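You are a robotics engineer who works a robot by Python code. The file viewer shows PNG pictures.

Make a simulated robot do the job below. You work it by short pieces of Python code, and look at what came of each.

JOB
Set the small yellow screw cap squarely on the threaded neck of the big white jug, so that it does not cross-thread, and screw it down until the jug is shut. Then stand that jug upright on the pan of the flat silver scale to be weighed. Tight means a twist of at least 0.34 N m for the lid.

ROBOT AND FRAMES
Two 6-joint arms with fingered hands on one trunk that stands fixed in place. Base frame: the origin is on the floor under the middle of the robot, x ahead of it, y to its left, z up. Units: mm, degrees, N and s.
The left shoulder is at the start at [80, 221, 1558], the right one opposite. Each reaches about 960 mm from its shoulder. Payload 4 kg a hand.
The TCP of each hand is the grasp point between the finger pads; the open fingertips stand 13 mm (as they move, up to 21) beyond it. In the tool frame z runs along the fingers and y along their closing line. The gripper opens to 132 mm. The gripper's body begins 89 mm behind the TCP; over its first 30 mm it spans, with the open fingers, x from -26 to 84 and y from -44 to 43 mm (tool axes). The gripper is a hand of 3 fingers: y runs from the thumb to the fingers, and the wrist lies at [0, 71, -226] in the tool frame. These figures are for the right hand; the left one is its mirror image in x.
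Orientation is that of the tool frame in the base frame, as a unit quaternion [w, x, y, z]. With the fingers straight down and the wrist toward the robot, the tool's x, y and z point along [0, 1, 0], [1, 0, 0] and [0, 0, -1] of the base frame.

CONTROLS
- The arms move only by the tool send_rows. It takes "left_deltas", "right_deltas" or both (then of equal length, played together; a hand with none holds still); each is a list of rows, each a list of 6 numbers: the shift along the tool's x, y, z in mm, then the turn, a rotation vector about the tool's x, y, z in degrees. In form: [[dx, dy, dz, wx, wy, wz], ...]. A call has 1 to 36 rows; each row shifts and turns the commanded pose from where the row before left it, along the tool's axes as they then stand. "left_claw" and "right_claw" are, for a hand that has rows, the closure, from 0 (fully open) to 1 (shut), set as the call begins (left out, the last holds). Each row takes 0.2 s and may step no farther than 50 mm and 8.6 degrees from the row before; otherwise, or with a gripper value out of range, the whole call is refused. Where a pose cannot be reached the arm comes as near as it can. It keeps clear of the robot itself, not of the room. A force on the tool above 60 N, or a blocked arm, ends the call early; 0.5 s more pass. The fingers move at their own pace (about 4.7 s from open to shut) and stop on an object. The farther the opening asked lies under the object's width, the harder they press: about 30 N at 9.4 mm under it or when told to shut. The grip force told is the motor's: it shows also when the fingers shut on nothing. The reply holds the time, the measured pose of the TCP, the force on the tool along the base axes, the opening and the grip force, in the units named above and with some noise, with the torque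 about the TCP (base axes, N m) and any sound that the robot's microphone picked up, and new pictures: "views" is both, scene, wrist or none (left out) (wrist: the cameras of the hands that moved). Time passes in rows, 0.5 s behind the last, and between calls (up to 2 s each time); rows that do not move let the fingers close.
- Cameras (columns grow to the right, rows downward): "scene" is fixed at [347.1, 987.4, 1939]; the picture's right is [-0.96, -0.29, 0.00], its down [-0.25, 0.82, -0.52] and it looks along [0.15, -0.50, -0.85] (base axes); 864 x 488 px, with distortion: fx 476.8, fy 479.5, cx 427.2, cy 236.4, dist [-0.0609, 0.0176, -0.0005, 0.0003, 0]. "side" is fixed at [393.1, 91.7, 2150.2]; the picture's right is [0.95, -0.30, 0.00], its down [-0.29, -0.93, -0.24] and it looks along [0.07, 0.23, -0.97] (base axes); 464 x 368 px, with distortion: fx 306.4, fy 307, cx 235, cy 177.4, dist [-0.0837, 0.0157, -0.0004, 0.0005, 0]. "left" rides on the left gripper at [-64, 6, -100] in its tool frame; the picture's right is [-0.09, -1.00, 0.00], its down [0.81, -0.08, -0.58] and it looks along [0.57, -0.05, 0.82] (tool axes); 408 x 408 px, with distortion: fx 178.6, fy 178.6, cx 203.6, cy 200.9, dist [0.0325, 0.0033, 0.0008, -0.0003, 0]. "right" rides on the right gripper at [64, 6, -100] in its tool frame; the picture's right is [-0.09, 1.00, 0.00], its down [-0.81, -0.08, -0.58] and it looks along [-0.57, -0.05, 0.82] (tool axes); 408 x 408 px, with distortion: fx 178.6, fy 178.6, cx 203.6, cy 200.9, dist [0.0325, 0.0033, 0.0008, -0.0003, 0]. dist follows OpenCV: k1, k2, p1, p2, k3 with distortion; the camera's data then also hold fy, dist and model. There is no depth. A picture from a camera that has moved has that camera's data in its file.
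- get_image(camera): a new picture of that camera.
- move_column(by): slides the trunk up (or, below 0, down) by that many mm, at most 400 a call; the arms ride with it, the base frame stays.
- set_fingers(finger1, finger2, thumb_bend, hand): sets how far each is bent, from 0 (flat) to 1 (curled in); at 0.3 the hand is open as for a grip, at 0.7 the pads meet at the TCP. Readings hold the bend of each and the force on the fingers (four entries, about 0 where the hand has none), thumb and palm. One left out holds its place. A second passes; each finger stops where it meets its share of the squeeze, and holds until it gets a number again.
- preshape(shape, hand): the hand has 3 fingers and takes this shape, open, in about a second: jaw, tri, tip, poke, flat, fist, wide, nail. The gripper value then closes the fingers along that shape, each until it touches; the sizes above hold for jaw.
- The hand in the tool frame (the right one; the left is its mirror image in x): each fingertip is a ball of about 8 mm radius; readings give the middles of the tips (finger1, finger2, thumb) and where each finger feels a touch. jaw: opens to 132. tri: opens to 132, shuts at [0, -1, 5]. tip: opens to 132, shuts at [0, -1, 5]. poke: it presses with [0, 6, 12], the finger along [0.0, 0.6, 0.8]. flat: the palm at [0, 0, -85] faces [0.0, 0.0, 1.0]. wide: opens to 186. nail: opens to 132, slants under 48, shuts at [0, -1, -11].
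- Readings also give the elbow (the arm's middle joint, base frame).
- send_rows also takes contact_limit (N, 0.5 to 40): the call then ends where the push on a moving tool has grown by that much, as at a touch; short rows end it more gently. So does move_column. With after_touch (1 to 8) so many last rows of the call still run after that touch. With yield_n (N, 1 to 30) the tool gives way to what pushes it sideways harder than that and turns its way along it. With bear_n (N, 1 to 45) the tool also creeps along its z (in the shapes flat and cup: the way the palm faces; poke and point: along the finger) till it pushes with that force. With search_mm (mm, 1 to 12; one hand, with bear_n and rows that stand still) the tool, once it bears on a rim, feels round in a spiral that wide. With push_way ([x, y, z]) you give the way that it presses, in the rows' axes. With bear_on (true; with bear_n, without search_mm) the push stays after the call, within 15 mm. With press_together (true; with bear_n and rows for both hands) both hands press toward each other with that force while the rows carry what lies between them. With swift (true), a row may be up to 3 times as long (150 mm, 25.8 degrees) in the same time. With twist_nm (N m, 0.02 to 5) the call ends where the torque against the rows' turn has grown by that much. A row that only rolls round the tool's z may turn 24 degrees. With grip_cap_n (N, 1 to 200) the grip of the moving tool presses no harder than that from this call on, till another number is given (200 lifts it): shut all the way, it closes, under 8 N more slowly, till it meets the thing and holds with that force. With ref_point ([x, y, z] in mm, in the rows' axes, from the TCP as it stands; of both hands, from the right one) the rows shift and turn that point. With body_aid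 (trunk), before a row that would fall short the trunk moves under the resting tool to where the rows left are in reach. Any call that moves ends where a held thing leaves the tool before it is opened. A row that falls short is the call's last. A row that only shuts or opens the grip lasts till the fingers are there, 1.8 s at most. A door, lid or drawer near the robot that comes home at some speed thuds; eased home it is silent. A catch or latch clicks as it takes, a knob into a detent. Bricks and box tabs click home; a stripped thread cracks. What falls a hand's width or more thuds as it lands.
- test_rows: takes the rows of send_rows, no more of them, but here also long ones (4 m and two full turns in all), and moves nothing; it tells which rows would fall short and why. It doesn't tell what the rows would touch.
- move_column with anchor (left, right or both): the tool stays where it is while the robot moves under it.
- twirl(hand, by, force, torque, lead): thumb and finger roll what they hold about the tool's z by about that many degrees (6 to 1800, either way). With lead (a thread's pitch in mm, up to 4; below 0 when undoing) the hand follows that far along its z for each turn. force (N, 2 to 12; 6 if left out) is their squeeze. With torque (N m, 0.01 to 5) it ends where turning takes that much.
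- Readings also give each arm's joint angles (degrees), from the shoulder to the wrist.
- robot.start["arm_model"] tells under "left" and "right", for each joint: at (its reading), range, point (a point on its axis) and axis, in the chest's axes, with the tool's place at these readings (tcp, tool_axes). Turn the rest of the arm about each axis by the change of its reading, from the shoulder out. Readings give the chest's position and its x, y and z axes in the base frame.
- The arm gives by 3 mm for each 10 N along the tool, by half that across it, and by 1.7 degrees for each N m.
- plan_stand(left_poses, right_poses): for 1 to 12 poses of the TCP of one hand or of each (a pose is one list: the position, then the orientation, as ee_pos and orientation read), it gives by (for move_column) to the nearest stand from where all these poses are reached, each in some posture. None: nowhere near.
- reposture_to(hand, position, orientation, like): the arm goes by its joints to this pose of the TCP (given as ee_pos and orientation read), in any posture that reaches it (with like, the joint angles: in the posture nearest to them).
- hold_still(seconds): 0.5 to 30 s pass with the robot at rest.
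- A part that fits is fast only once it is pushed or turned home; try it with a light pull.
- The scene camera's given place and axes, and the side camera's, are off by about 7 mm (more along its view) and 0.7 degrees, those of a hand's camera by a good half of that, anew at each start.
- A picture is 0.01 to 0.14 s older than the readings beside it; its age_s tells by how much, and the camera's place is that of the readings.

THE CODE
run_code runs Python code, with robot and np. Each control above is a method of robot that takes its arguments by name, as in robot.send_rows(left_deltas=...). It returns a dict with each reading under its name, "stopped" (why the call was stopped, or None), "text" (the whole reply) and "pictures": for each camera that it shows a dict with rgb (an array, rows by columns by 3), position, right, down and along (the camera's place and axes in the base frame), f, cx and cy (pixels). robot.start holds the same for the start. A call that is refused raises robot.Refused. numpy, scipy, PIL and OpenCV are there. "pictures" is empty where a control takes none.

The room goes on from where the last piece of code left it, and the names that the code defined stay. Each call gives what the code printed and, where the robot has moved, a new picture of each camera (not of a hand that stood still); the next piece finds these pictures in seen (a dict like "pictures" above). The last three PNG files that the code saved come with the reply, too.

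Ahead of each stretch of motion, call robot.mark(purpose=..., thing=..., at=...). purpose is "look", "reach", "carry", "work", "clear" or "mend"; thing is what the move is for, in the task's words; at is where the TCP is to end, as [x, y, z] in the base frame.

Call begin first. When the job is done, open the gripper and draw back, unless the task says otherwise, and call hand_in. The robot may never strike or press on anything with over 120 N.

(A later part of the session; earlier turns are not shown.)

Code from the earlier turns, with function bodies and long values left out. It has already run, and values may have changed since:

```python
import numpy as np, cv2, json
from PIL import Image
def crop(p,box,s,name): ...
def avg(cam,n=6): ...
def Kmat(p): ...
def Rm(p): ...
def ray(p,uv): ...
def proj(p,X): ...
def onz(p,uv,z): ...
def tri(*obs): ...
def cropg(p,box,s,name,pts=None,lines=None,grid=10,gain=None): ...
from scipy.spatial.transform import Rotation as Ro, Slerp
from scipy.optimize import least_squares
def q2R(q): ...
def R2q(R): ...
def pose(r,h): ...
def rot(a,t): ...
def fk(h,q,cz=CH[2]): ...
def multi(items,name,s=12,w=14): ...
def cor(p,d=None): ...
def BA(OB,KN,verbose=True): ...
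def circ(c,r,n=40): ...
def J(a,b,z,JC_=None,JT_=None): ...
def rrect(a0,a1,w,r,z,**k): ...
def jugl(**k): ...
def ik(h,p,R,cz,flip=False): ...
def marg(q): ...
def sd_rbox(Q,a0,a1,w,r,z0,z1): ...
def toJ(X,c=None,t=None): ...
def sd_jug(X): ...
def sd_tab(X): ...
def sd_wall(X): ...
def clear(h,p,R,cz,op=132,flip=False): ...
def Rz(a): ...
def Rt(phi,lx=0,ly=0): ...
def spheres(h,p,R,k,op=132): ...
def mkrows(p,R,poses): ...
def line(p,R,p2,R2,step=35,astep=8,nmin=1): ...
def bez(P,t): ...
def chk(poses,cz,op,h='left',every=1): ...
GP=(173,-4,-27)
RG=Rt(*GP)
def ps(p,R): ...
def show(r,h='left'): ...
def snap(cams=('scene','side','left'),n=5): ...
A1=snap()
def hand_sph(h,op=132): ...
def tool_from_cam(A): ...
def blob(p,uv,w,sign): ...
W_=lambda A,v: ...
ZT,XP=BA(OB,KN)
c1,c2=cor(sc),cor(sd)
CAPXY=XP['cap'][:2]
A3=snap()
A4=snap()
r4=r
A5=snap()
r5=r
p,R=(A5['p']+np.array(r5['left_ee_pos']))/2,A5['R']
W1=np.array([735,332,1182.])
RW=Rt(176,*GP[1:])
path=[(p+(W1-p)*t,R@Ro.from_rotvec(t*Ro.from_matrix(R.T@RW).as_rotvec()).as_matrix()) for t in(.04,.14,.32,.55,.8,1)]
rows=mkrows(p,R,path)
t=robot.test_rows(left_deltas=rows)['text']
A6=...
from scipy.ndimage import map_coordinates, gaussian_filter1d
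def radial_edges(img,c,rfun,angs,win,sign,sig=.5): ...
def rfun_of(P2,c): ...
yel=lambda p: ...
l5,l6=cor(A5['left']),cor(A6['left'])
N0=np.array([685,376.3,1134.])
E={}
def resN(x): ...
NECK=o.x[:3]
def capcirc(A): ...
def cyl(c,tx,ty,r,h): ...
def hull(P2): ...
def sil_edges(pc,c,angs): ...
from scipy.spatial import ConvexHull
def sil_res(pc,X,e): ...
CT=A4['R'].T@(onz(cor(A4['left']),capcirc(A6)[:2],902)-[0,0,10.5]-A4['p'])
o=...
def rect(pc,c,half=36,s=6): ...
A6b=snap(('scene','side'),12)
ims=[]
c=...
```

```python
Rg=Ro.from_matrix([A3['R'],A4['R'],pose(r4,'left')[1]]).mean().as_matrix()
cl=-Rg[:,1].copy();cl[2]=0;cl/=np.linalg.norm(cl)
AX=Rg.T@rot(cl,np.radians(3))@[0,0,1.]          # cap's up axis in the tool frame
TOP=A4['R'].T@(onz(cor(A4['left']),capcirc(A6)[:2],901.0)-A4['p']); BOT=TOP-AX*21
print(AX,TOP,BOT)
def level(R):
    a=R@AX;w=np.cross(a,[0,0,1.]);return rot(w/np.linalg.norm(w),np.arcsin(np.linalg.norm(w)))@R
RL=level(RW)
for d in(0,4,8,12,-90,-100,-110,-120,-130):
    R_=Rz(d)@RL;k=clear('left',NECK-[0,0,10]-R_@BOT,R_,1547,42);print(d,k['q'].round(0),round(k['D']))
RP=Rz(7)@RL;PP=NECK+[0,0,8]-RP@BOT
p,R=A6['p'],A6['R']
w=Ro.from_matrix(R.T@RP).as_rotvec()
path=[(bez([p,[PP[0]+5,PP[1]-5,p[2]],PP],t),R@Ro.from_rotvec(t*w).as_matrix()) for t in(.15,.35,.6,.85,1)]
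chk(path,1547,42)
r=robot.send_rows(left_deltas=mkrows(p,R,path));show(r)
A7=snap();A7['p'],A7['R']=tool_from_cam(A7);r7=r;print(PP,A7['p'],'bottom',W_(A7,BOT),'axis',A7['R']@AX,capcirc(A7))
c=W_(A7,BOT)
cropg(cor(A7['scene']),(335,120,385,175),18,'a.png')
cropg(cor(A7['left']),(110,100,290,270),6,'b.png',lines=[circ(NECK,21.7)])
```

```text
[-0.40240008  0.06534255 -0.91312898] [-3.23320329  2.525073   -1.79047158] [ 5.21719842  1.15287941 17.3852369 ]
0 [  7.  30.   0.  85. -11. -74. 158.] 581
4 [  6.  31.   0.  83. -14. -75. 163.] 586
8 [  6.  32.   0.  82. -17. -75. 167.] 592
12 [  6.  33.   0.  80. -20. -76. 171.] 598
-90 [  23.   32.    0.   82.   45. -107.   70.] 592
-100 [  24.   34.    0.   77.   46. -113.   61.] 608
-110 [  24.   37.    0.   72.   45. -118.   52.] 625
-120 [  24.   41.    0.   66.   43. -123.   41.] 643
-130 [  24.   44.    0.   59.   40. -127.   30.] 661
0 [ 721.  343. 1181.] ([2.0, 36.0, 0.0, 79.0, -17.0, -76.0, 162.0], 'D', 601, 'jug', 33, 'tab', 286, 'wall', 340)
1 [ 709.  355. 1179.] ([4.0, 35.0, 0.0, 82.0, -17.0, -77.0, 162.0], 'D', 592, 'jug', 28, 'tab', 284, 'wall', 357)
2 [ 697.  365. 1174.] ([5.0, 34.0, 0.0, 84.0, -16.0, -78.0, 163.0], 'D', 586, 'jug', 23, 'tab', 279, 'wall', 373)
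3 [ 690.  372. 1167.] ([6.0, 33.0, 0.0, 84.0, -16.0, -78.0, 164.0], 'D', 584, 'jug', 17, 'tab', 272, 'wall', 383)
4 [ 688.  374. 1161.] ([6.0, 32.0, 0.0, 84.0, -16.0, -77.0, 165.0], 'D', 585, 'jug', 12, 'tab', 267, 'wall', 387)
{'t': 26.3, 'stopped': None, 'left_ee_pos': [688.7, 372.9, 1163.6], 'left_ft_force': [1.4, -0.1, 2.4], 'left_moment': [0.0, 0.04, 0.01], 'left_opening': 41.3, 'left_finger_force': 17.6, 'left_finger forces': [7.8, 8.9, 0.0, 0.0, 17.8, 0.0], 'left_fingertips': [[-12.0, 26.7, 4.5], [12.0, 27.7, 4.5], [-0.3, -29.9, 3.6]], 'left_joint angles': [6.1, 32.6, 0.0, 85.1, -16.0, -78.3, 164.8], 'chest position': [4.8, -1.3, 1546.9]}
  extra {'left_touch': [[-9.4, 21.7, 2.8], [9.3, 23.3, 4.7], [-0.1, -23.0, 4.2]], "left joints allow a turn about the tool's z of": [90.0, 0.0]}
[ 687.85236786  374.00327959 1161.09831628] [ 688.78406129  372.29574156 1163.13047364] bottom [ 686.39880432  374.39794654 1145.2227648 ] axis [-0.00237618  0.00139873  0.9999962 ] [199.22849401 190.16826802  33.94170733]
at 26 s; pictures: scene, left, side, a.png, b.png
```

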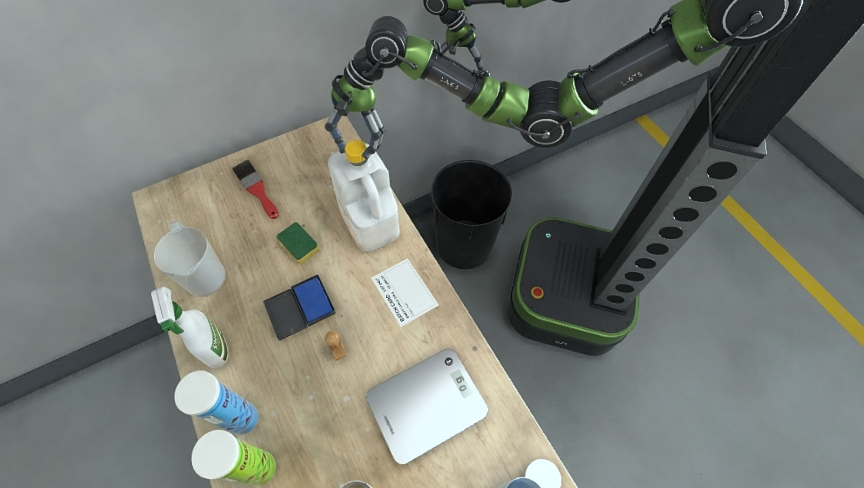

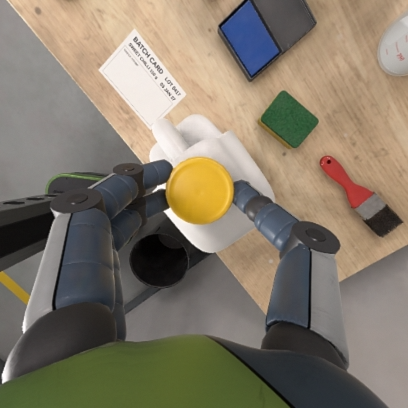

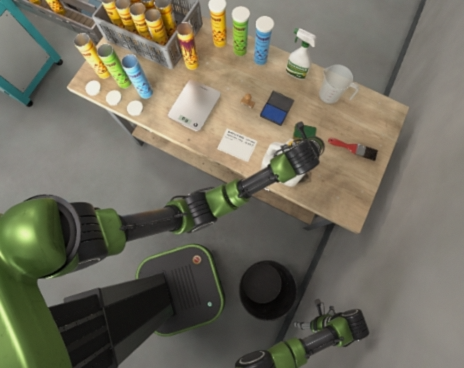

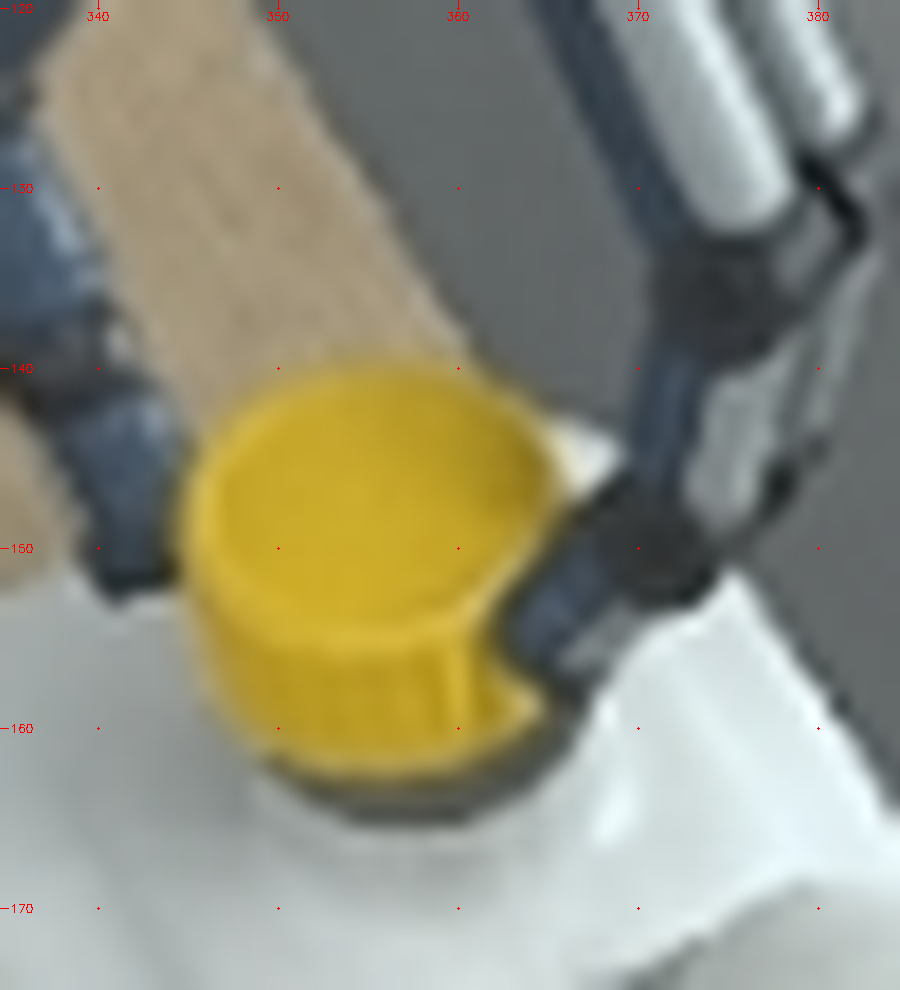

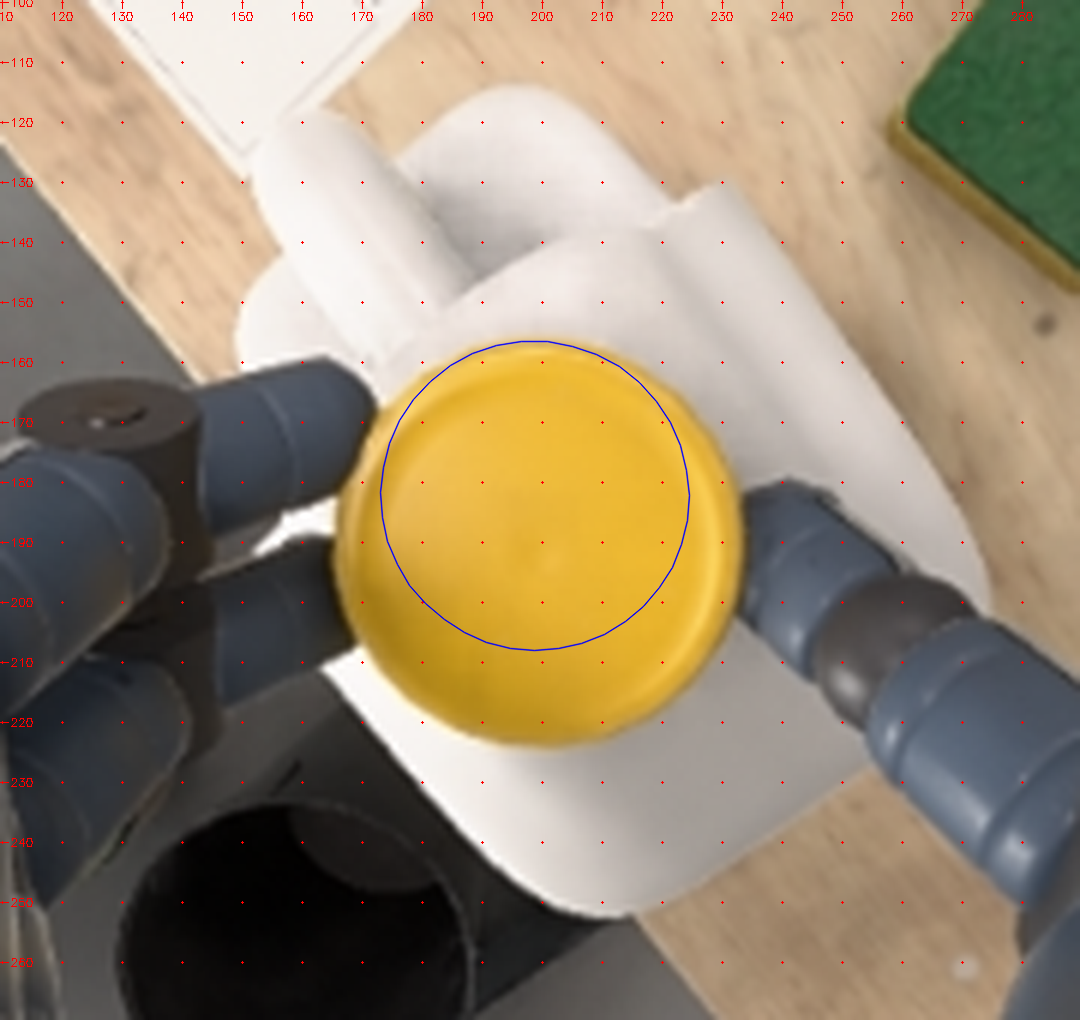

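```python
print(r7['text'])
r=robot.hold_still(seconds=0.5);show(r)
A7b=snap(n=8)
s7=cor(A7b['scene'])
def flow(a,b,box):
    f=lambda p:(p['rgb'].mean(2)[box[1]:box[3],box[0]:box[2]]).astype(np.float32)
    g=lambda x:x-cv2.GaussianBlur(x,(0,0),2.5)
    cc,M=cv2.findTransformECC(g(f(a)),g(f(b)),np.eye(2,3,dtype=np.float32),cv2.MOTION_TRANSLATION,(3,200,1e-6),None,1);return M[:,2].round(2),round(cc,2)
JB={'handle':(360,185,385,222),'rear':(385,195,402,240),'bottom':(350,235,385,255),'left':(324,155,342,195)}
for k,b in JB.items(): print(k,flow(A6b['scene'],A7b['scene'],b))
c=W_(A7,(TOP+BOT)/2)+[1.4,0,0]
cropg(s7,(335,130,380,175),20,'a.png',lines=[circ(c+[0,0,10.5],23),circ(c-[0,0,10.5],23),circ(NECK,20.8)])
cropg(cor(A6b['scene']),(335,135,385,185),18,'b.png',gain=(130,235))
im,ang,g=rect(s7,NECK+[0,0,10],half=50);im0,_,_=rect(cor(A6b['scene']),NECK+[0,0,10],half=50)
Image.fromarray(np.clip(np.hstack([im,(im0-110)*2]),0,255).astype(np.uint8)).save('c.png');print(ang)
n=len(g)//2;Y=im[:,n-24:n+12].mean(1)@[.299,.587,.114];dY=gaussian_filter1d(Y,2,order=1)*6
print([(float(round(-g[i],1)),float(round(dY[i],1))) for i in range(1,len(g)-1) if abs(dY[i])>2 and abs(dY[i])>=abs(dY[i-1]) and abs(dY[i])>abs(dY[i+1])])
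```

```text
t: 26.3
left_ee_pos: [688.7, 372.9, 1163.6]
left_orientation: [-0.118, 0.702, -0.681, -0.17]
left_ft_force: [1.4, -0.1, 2.4]
left_moment: [0.0, 0.04, 0.01]
left_opening: 41.3
left_finger_force: 17.6
left_shape: jaw
left_bend: [0.59, 0.59, 0.58]
left_finger forces: [7.8, 8.9, 0.0, 0.0, 17.8, 0.0]
left_fingertips: [[-12.0, 26.7, 4.5], [12.0, 27.7, 4.5], [-0.3, -29.9, 3.6]]
left_touch: [[-9.4, 21.7, 2.8], [9.3, 23.3, 4.7], [-0.1, -23.0, 4.2]]
left_joint angles: [6.1, 32.6, 0.0, 85.1, -16.0, -78.3, 164.8]
left_elbow: [313.3, 246.8, 1251.4]
right_ee_pos: [599.3, -221.7, 931.9]
right_orientation: [0.0, 0.707, 0.708, -0.001]
right_ft_force: [0.1, -0.4, 1.0]
right_moment: [-0.01, 0.01, 0.03]
right_opening: 132.0
right_finger_force: 0.0
right_shape: jaw
right_bend: [0.3, 0.3, 0.3]
right_finger forces: [0.0, 0.1, 0.0, 0.0, 0.0, 0.1]
right_fingertips: [[13.0, 74.4, 5.2], [-12.9, 73.8, 4.7], [-0.1, -74.8, 4.1]]
right_joint angles: [0.0, 39.0, 0.0, 36.7, 0.0, -115.7, 0.0]
right_elbow: [346.8, -219.4, 1281.9]
left joints allow a turn about the tool's z of: [90.0, 0.0]
trunk travel left (down, up): [-799.0, 41.0]
chest position: [4.8, -1.3, 1546.9]
chest axes: [[1.0, -0.0001, -0.0033], [0.0001, 1.0, 0.0002], [0.0033, -0.0002, 1.0]]
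{'t': 26.8, 'stopped': None, 'left_ee_pos': [688.7, 373.0, 1163.6], 'left_ft_force': [1.4, -1.2, 3.7], 'left_moment': [0.03, 0.07, 0.03], 'left_opening': 41.3, 'left_finger_force': 17.8, 'left_finger forces': [7.7, 9.0, 0.0, 0.0, 17.8, 0.0], 'left_fingertips': [[-12.0, 26.7, 4.5], [11.8, 28.2, 4.2], [-0.3, -29.9, 3.6]], 'left_joint angles': [6.1, 32.6, 0.0, 85.0, -16.0, -78.3, 164.9], 'chest position': [4.9, -1.3, 1546.9]}
  extra {'left_mean force': [0.7, -0.68, 3.21], 'left_touch': [[-10.7, 22.2, 3.6], [8.4, 23.3, 4.3], [-0.2, -23.6, 3.3]], 'right_mean force': [0.1, -0.15, -0.13]}
handle (array([-0.01,  0.  ], dtype=float32), 1.0)
rear (array([-0.02, -0.04], dtype=float32), 0.99)
bottom (array([-0.03, -0.03], dtype=float32), 0.98)
left (array([-0.06, -0.04], dtype=float32), 0.96)
41.42377829970884
[(32.8, 3.7), (1.8, 6.8), (-1.2, -10.7), (-12.3, 2.2), (-15.7, -26.0), (-19.7, -6.3), (-22.3, 38.4), (-25.3, -5.1), (-33.7, 6.7), (-47.7, -26.8)]
at 27 s; pictures: scene, side, a.png, b.png, c.png
```

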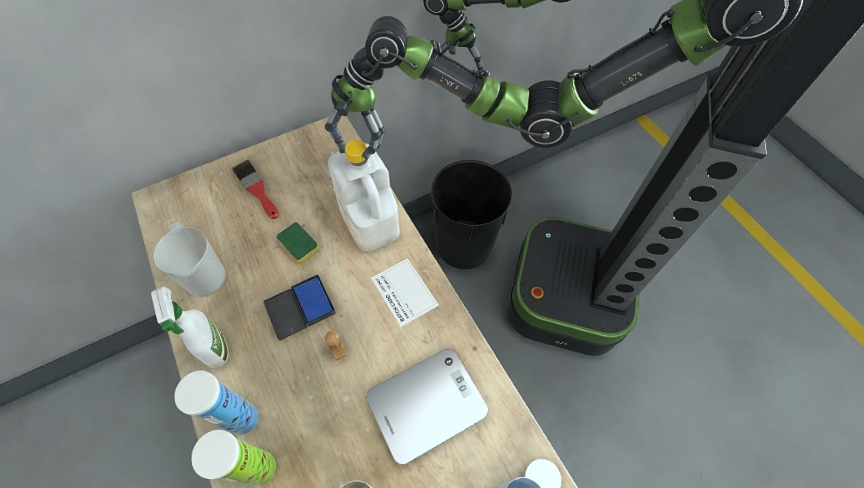

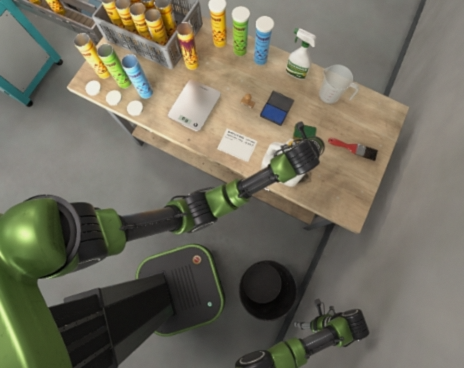

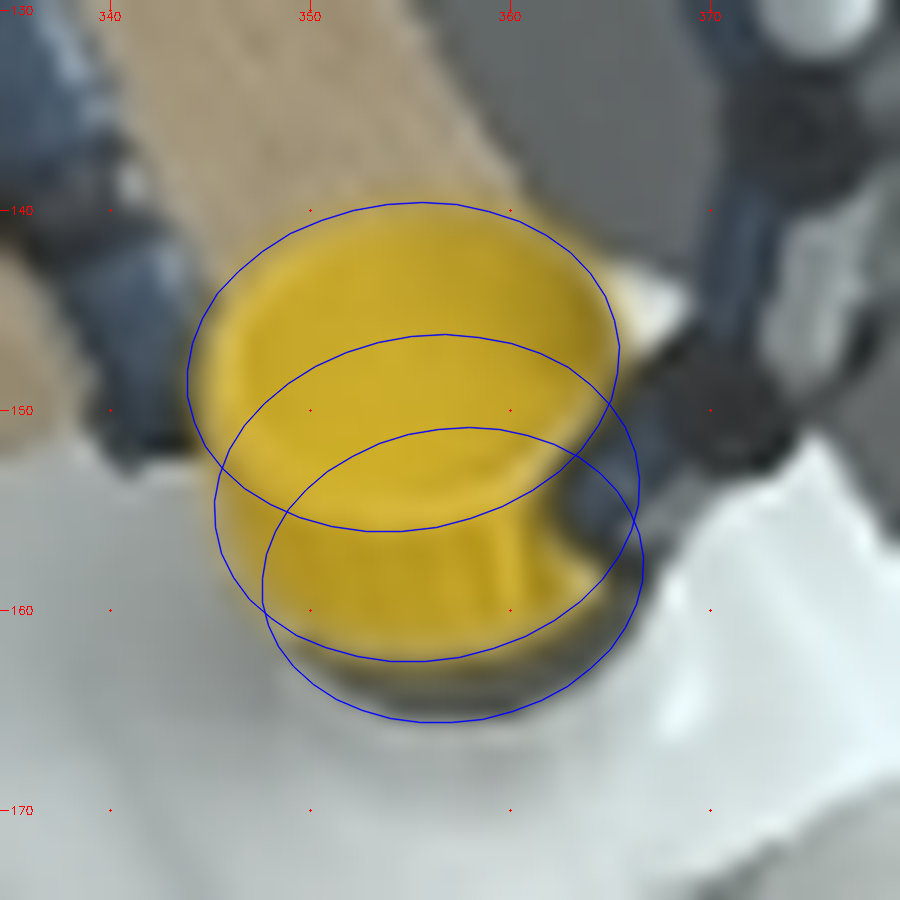

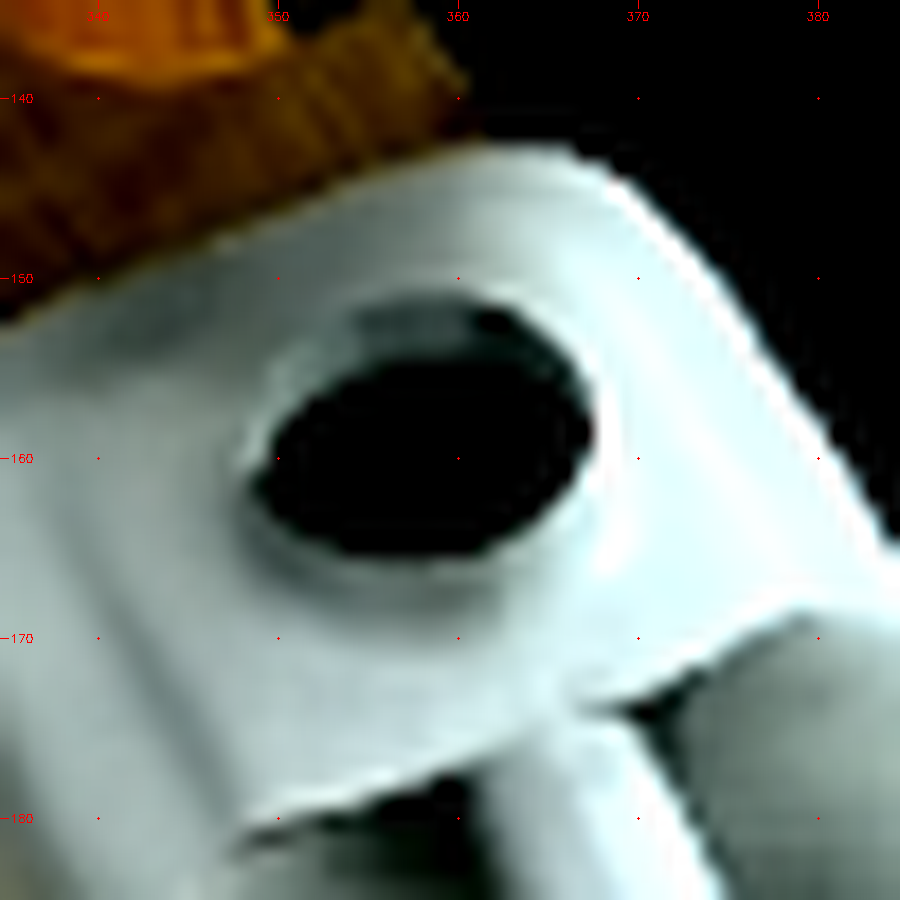

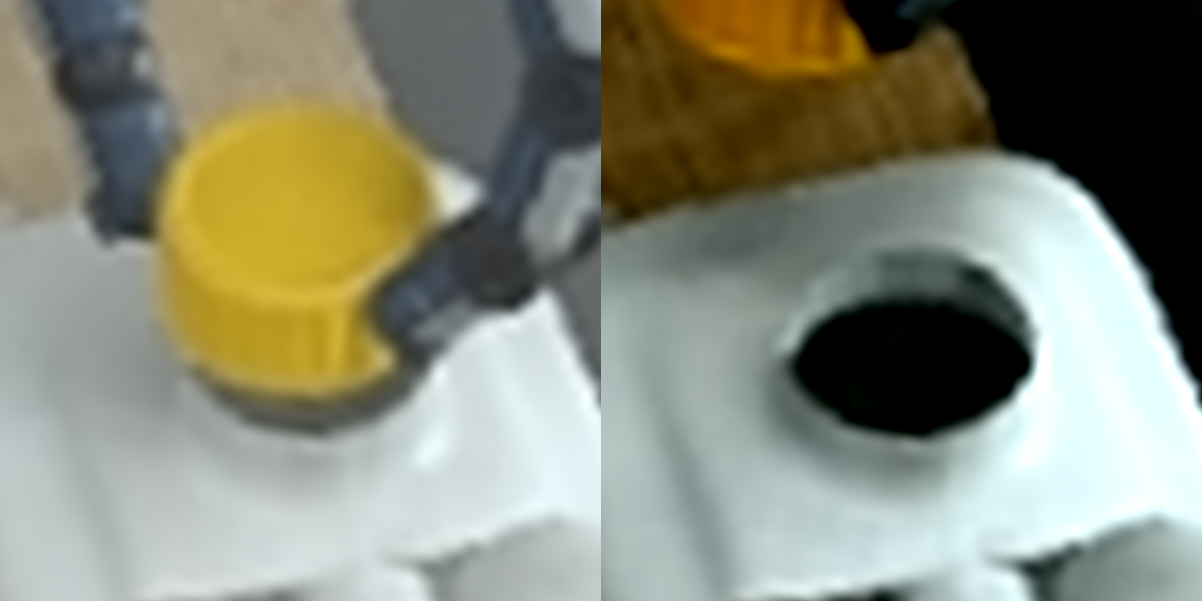

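```python
def tabimg(pc,z=879.3):
    X,Y=np.meshgrid(np.arange(400,1150,1.5),np.arange(100,850,1.5));uv=proj(pc,np.c_[X.ravel(),Y.ravel(),np.full(X.size,z)])
    return map_coordinates(pc['rgb'].mean(2),[uv[:,1],uv[:,0]],order=1).reshape(X.shape).astype(np.float32)
FEAT=[XP[k][:2] for k in('cb','cc','cd','d1','s4','s2','t1')]+[(950,425),(760,560),(655,700),(1000,560)]
def relpose(ref,pc,verbose=True):
    a,b=tabimg(ref),tabimg(pc);hp=lambda x:x-cv2.GaussianBlur(x,(0,0),5);a,b=hp(a),hp(b);P3=[];UV=[]
    for f in FEAT[:7]:
        i,j=int((f[0]-400)/1.5),int((f[1]-100)/1.5)
        if j<14: continue
        try: cc,M=cv2.findTransformECC(a[j-13:j+14,i-13:i+14],b[j-13:j+14,i-13:i+14],np.eye(2,3,dtype=np.float32),cv2.MOTION_TRANSLATION,(3,200,1e-6),None,1)
        except Exception: continue
        if cc<.8: continue
        X=np.array([400+1.5*i,100+1.5*j,879.3]);P3.append(X);UV.append(proj(pc,X+[*(1.5*M[:,2]),0])[0])
        if verbose: print(np.round(f),(1.5*M[:,2]).round(2),round(cc,2))
    o=least_squares(lambda d:np.r_[(proj(cor(pc,d),P3)-UV).ravel()/.1,d[:3]/1.,d[3:]/.12],np.zeros(6));return cor(pc,o.x),o.x
l7,d=relpose(l6,cor(A7b['left']));print(d.round(2),l7['position']-cor(A7b['left'])['position'])
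zt=W_(A7,TOP)[2];top=onz(l7,capcirc(A7b)[:2],zt);print('cap top',top,'neck',NECK,'shift',NECK[:2]-top[:2])
```

```text
[445. 546.] [ 0.2 -1.3] 0.99
[516. 626.] [ 0.29 -1.14] 0.99
[627. 526.] [ 0.28 -1.23] 0.92
[850. 438.] [ 0.61 -1.91] 0.96
[ 0.17 -1.35  0.45  0.06 -0.01 -0.07] [-0.00780823  1.24899045 -0.70987343]
cap top [ 687.7493958   375.94118376 1166.22268497] neck [ 685.41911058  376.12428064 1135.19928374] shift [-2.33028522  0.18309688]
at 27 s; pictures: none, as the robot has not moved
```

```python
R=A7['R'];PW=[float(x) for x in -AX]
d=R.T@[-2.2,0.9,0]
r=robot.send_rows(left_deltas=[[*(d/3),0,0,0]]*3+[[0]*6]*3,bear_n=4,push_way=PW);show(r)
def look(r,tag=''):
    A=snap(('scene','left'));A['p'],A['R']=tool_from_cam(A);A['p']=(A['p']+r['left_ee_pos'])/2;A['rr']=r
    cc=capcirc(A);print('tcp',A['p'].round(1),'bottom',W_(A,BOT).round(1),'axis',(A['R']@AX).round(3),'circle',cc.round(1),'top',onz(cor(A['left']),cc[:2],W_(A,TOP)[2]).round(1))
    for k,b in JB.items():
        try: print(k,flow(A6b['scene'],A['scene'],b),end='; ')
        except Exception: print(k,'?',end='; ')
    cropg(cor(A['scene']),(333,125,388,180),16,'a.png',lines=[circ(NECK,20.8)[3:20]])
    cropg(cor(A['left']),(110,100,290,270),5,'b.png',grid=20)
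    return A
A8=look(r)
```

```text
{'t': 28.4, 'stopped': None, 'left_ee_pos': [687.1, 373.4, 1158.1], 'left_ft_force': [0.2, -0.8, 0.9], 'left_moment': [0.01, 0.0, 0.01], 'left_opening': 41.3, 'left_finger_force': 18.2, 'left_finger forces': [8.1, 9.0, 0.0, 0.1, 17.2, 0.0], 'left_fingertips': [[-12.0, 26.7, 4.5], [11.8, 28.2, 4.2], [-0.3, -29.9, 3.6]], 'left_joint angles': [6.2, 32.0, 0.0, 85.2, -15.9, -77.9, 164.8], 'chest position': [6.6, 0.1, 1547.7]}
  extra {'left_mean force': [0.49, -0.31, -0.16], 'left_touch': [[-10.0, 22.4, 2.4], [8.7, 23.5, 5.1], [-0.1, -23.2, 4.0]], 'right_mean force': [0.09, 0.04, -0.12], "left joints allow a turn about the tool's z of": [90.0, 0.0]}
tcp [ 687.3  374.5 1157.7] bottom [ 684.8  376.6 1139.8] axis [-0.001  0.002  1.   ] circle [199.1 190.1  33.9] top [ 686.3  377.7 1160.8]
handle (array([-0.02,  0.02], dtype=float32), 1.0); rear (array([-0.02, -0.04], dtype=float32), 0.99); bottom (array([-0.03, -0.02], dtype=float32), 0.98); left (array([-0.01, -0.05], dtype=float32), 0.95);
at 28 s; pictures: scene, left, side, a.png, b.png
```

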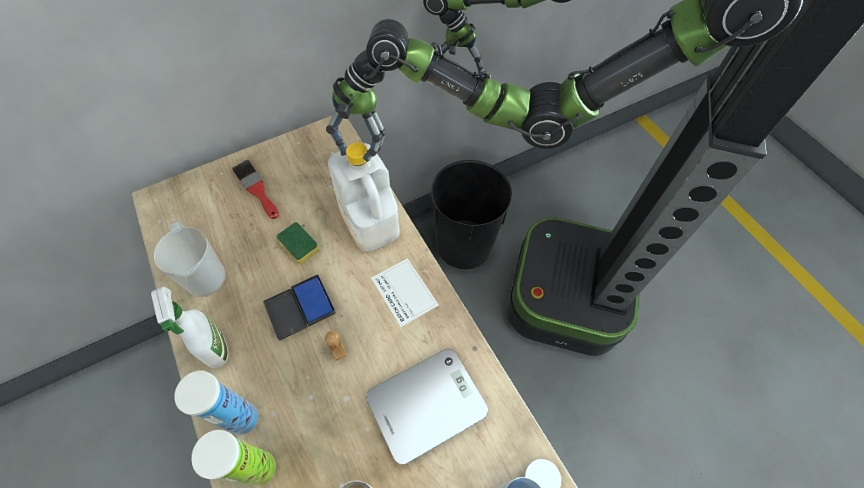

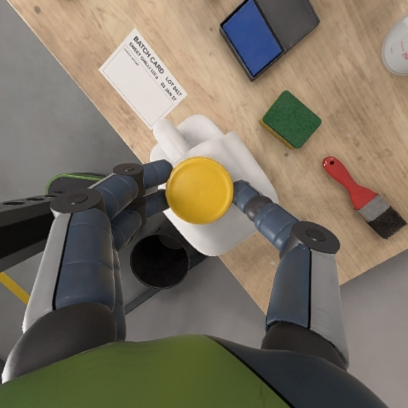

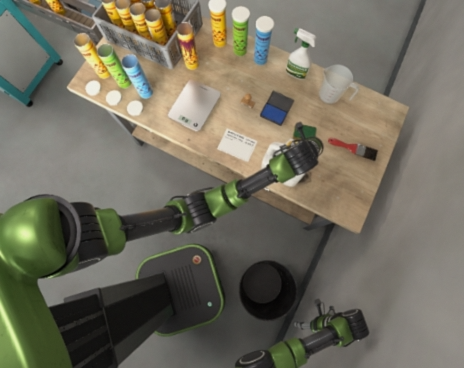

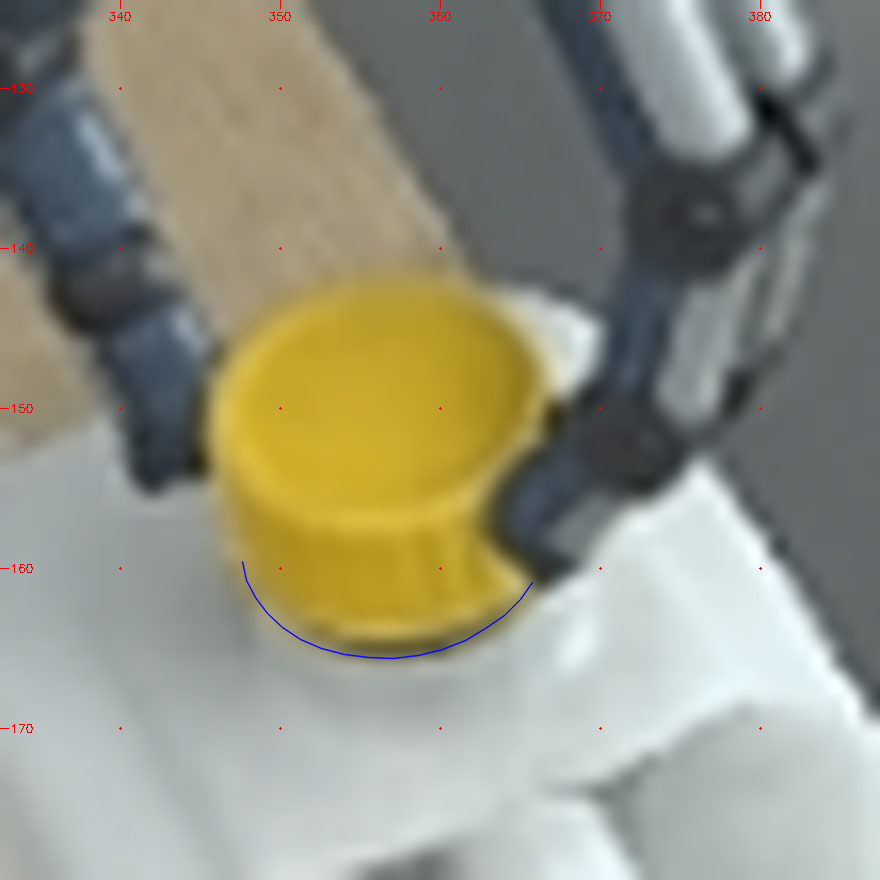

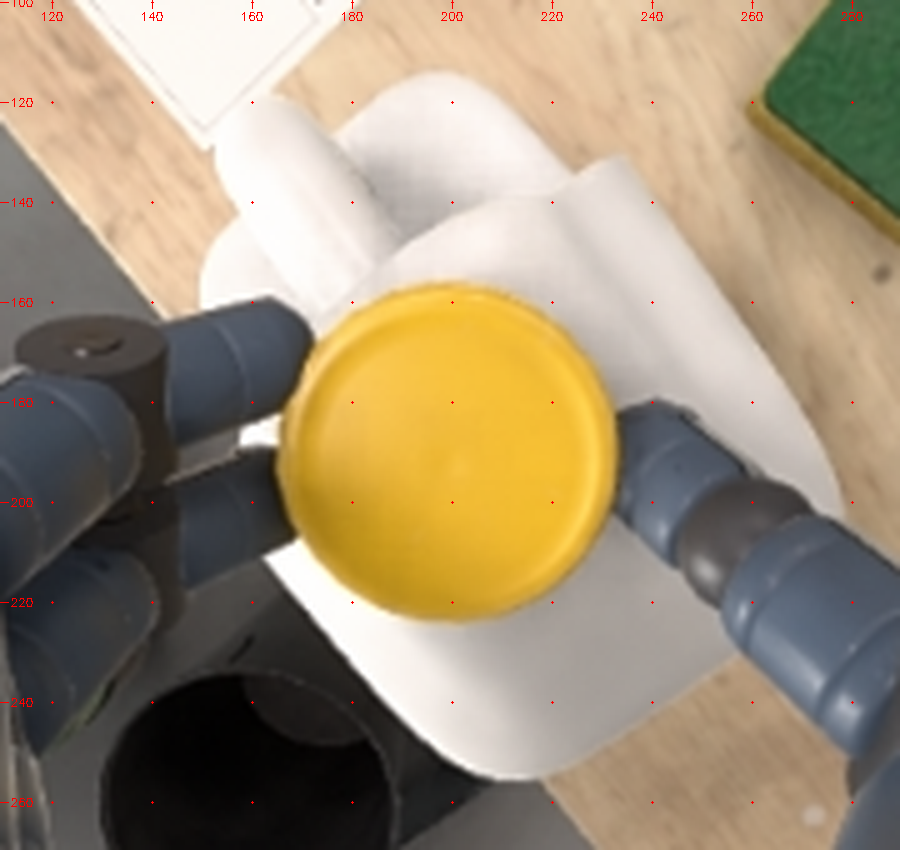

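```python
r=robot.send_rows(left_deltas=[[0]*6]*4,bear_n=4,push_way=PW);show(r)
A9=look(r)
```

```text
{'t': 29.6, 'stopped': None, 'left_ee_pos': [685.6, 373.3, 1151.2], 'left_ft_force': [0.1, 0.3, 0.1], 'left_moment': [-0.02, 0.01, 0.0], 'left_opening': 41.3, 'left_finger_force': 17.8, 'left_finger forces': [8.9, 7.9, 0.1, 0.0, 17.4, 0.0], 'left_fingertips': [[-12.0, 26.7, 4.5], [11.8, 28.2, 4.2], [0.2, -27.9, 4.1]], 'left_joint angles': [6.2, 31.5, 0.0, 84.8, -16.0, -77.0, 165.2], 'chest position': [6.7, 0.0, 1547.7]}
  extra {'left_mean force': [0.44, -0.38, -0.24], 'left_touch': [[-9.7, 23.7, 2.8], [9.3, 23.3, 5.4], [0.0, -21.7, 4.1]], 'right_mean force': [-0.12, 0.22, -0.1], "left joints allow a turn about the tool's z of": [90.0, 0.0]}
tcp [ 685.8  373.7 1151.3] bottom [ 683.4  375.8 1133.4] axis [-0.003  0.002  1.   ] circle [198.5 190.1  33.9] top [ 684.5  376.3 1154.4]
handle (array([-0.01,  0.  ], dtype=float32), 1.0); rear (array([-0.01, -0.06], dtype=float32), 0.99); bottom (array([-0.04, -0.  ], dtype=float32), 0.99); left (array([0.01, 0.08], dtype=float32), 0.94);
at 30 s; pictures: scene, left, side, a.png, b.png
```

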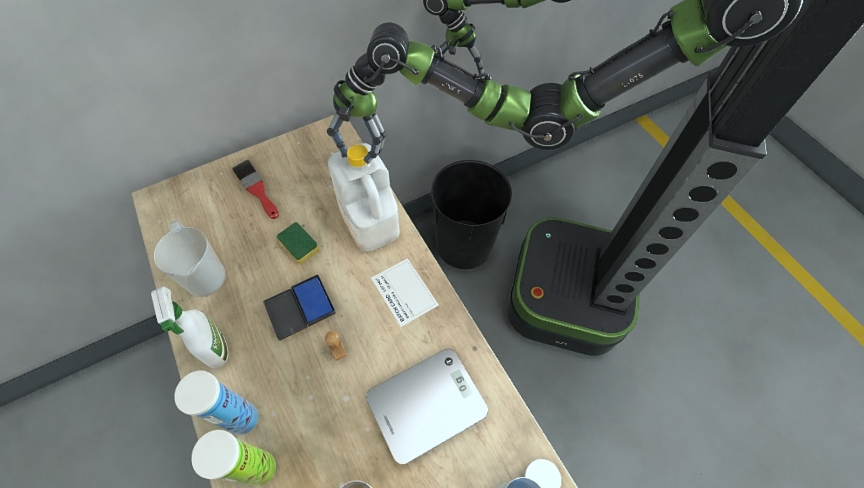

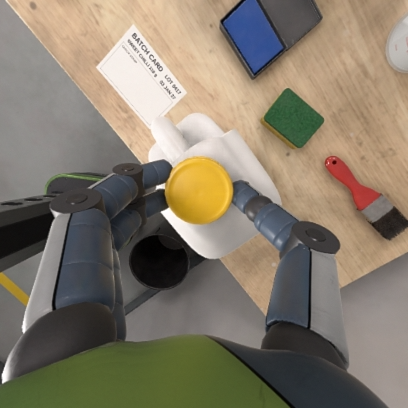

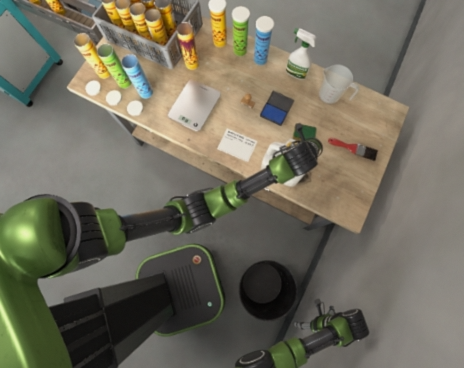

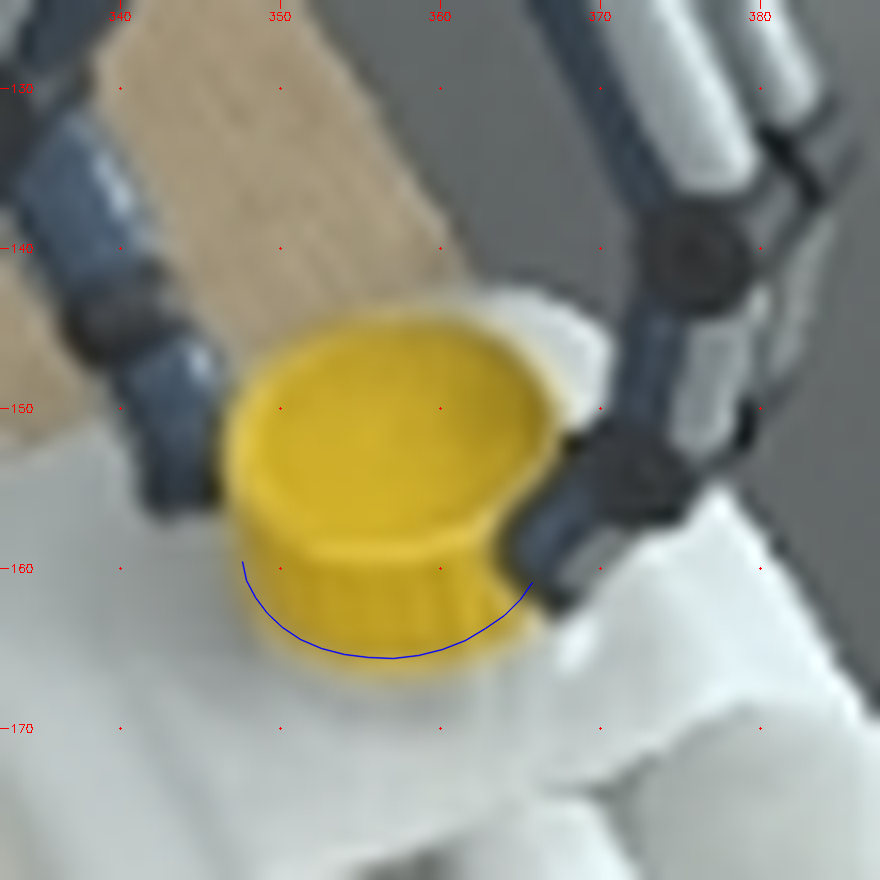

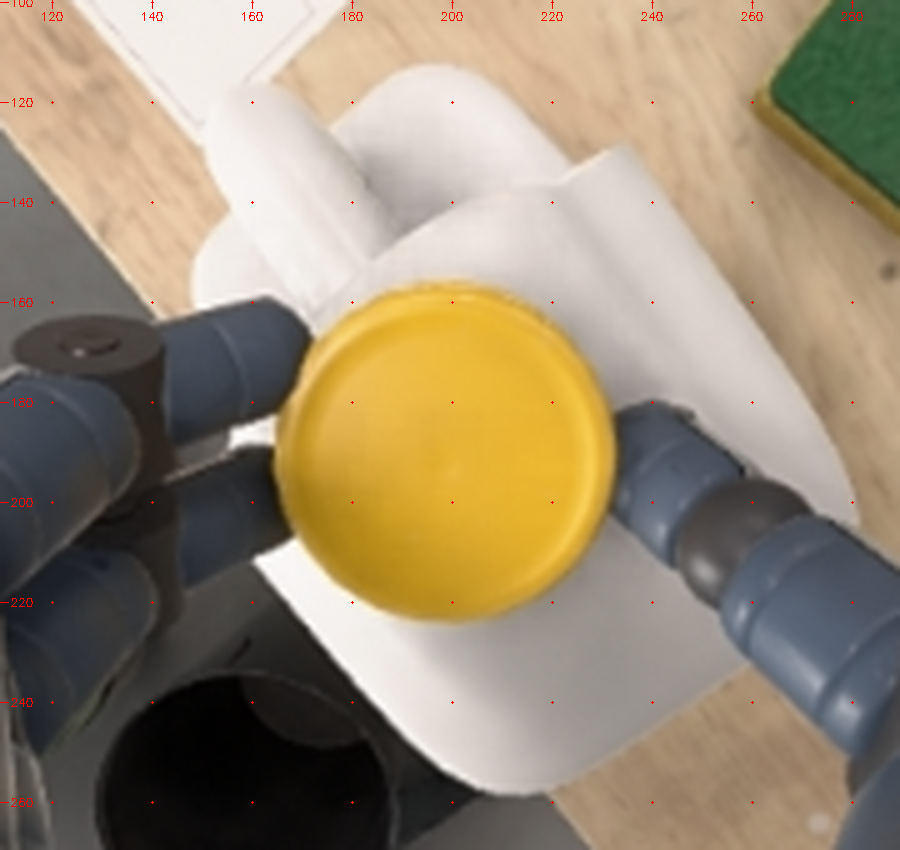

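```python
r=robot.send_rows(left_deltas=[[0]*6]*6,bear_n=4,push_way=PW);show(r)
A10=look(r)
```

```text
{'t': 30.9, 'stopped': None, 'left_ee_pos': [686.7, 374.9, 1149.6], 'left_ft_force': [0.7, 1.0, 3.1], 'left_moment': [-0.08, -0.13, 0.0], 'left_opening': 41.2, 'left_finger_force': 17.6, 'left_finger forces': [9.6, 9.3, 0.0, 0.0, 18.8, 0.1], 'left_fingertips': [[-12.0, 28.1, 5.2], [11.8, 28.2, 4.2], [-0.4, -27.7, 3.7]], 'left_joint angles': [6.2, 31.3, 0.0, 84.5, -16.0, -76.3, 165.3], 'chest position': [6.3, 0.0, 1547.7]}
  extra {'left_mean force': [0.66, 0.52, 1.9], 'left_touch': [[-9.0, 22.6, 3.2], [9.7, 23.0, 5.6], [0.4, -22.7, 4.3]], 'right_mean force': [0.21, 0.16, -0.2], "left joints allow a turn about the tool's z of": [90.0, 0.0]}
tcp [ 686.8  375.1 1149.3] bottom [ 684.6  377.2 1131.4] axis [-0.008  0.002  1.   ] circle [198. 190.  34.] top [ 685.1  377.3 1152.3]
handle (array([ 0.13, -0.08], dtype=float32), 0.98); rear (array([ 0.1, -0. ], dtype=float32), 0.97); bottom (array([0.12, 0.01], dtype=float32), 0.98); left (array([0.14, 0.08], dtype=float32), 0.9);
at 31 s; pictures: scene, side, a.png, b.png
```

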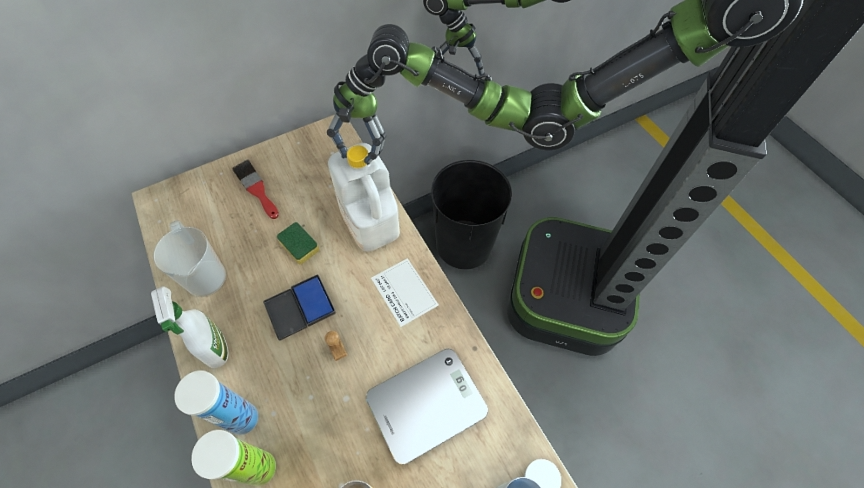

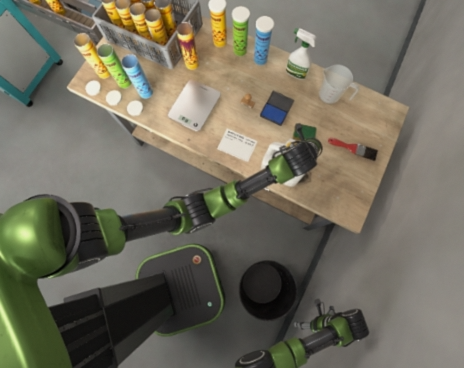

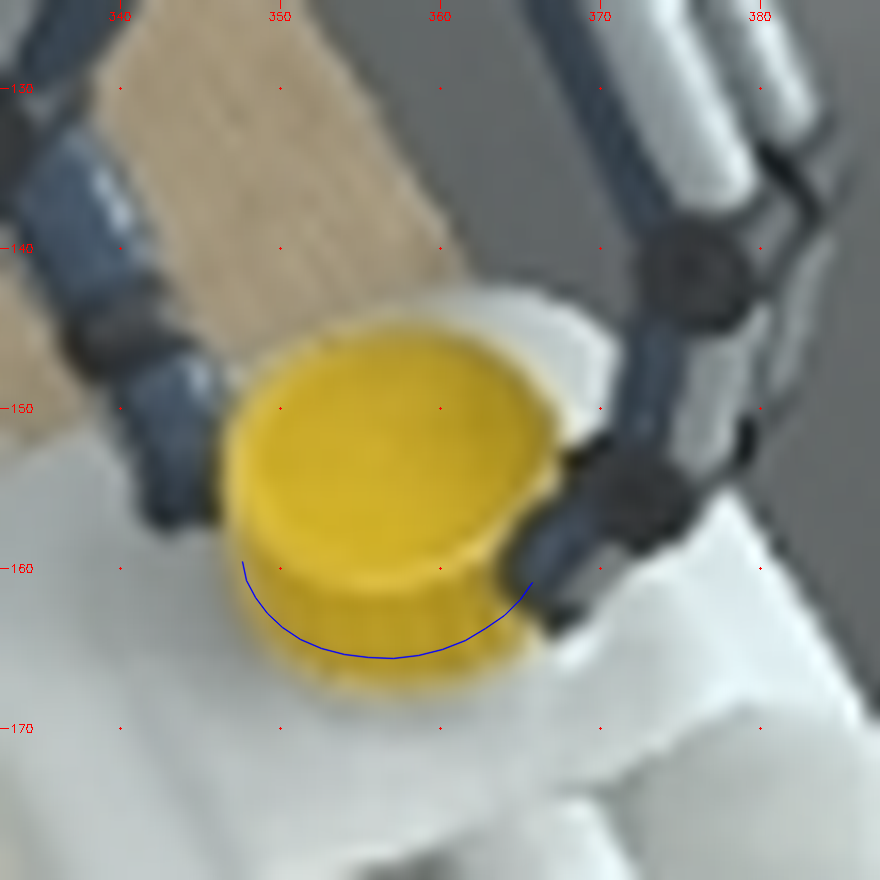

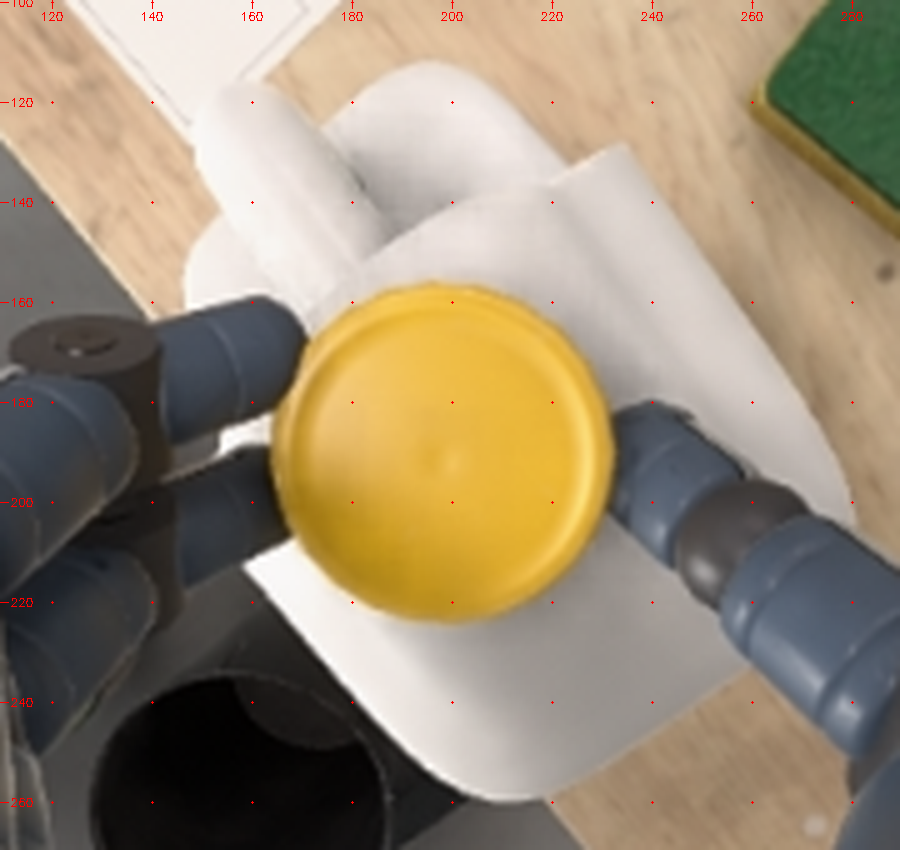

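```python
cc=capcirc(A10);pA,RA=tool_from_cam(A10)
REF=RA.T@(onz(cor(A10['left']),cc[:2],(pA+RA@TOP)[2])-pA)-AX*10.5;print(REF)
rows=[[0,0,0,*map(float,-AX*7.5)]]*14
t=robot.test_rows(left_deltas=rows,ref_point=[float(x) for x in REF])['text'];print(t)
robot.mark(purpose='work',thing='small yellow screw cap',at=[685,376,1148])
if t.startswith('every'):
    r=robot.send_rows(left_deltas=rows,ref_point=[float(x) for x in REF],bear_n=6,push_way=PW,twist_nm=0.25);show(r)
    A11=look(r)
```

```text
[1.05764073 1.24306296 7.73099058]
every row is in reach
left fingertips at the last pose, as now bent (base frame): [[702.0, 398.0, 1149.0], [680.0, 404.0, 1140.0], [678.0, 347.0, 1142.0]]
{'t': 34.3, 'stopped': None, 'left_ee_pos': [683.4, 373.7, 1147.8], 'left_ft_force': [1.3, -2.4, 7.0], 'left_moment': [-0.07, 0.03, 0.07], 'left_opening': 41.5, 'left_finger_force': 17.4, 'left_finger forces': [9.2, 9.4, 0.1, 0.1, 19.1, 0.0], 'left_fingertips': [[-12.0, 28.1, 5.2], [11.5, 28.2, 5.3], [-0.4, -27.7, 3.7]], 'left_joint angles': [23.8, 34.1, 0.0, 79.4, 46.6, -112.8, 63.6], 'chest position': [6.3, -0.2, 1547.7]}
  extra {'left_touch': [[-10.0, 23.7, 2.9], [9.6, 24.1, 4.6], [0.3, -22.3, 4.1]], "left joints allow a turn about the tool's z of": [0.0, -110.0]}
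tcp [ 682.6  373.7 1147.5] bottom [ 685.3  375.4 1129.6] axis [-0.002  0.009  1.   ] circle [198.1 190.2  34.1] top [ 684.2  375.  1150.6]
handle (array([0.4 , 0.28], dtype=float32), 0.9); rear (array([0.29, 0.21], dtype=float32), 0.93); bottom (array([0.25, 0.17], dtype=float32), 0.93); left (array([0.22, 0.26], dtype=float32), 0.52);
at 34 s; pictures: scene, left, side, a.png, b.png
```

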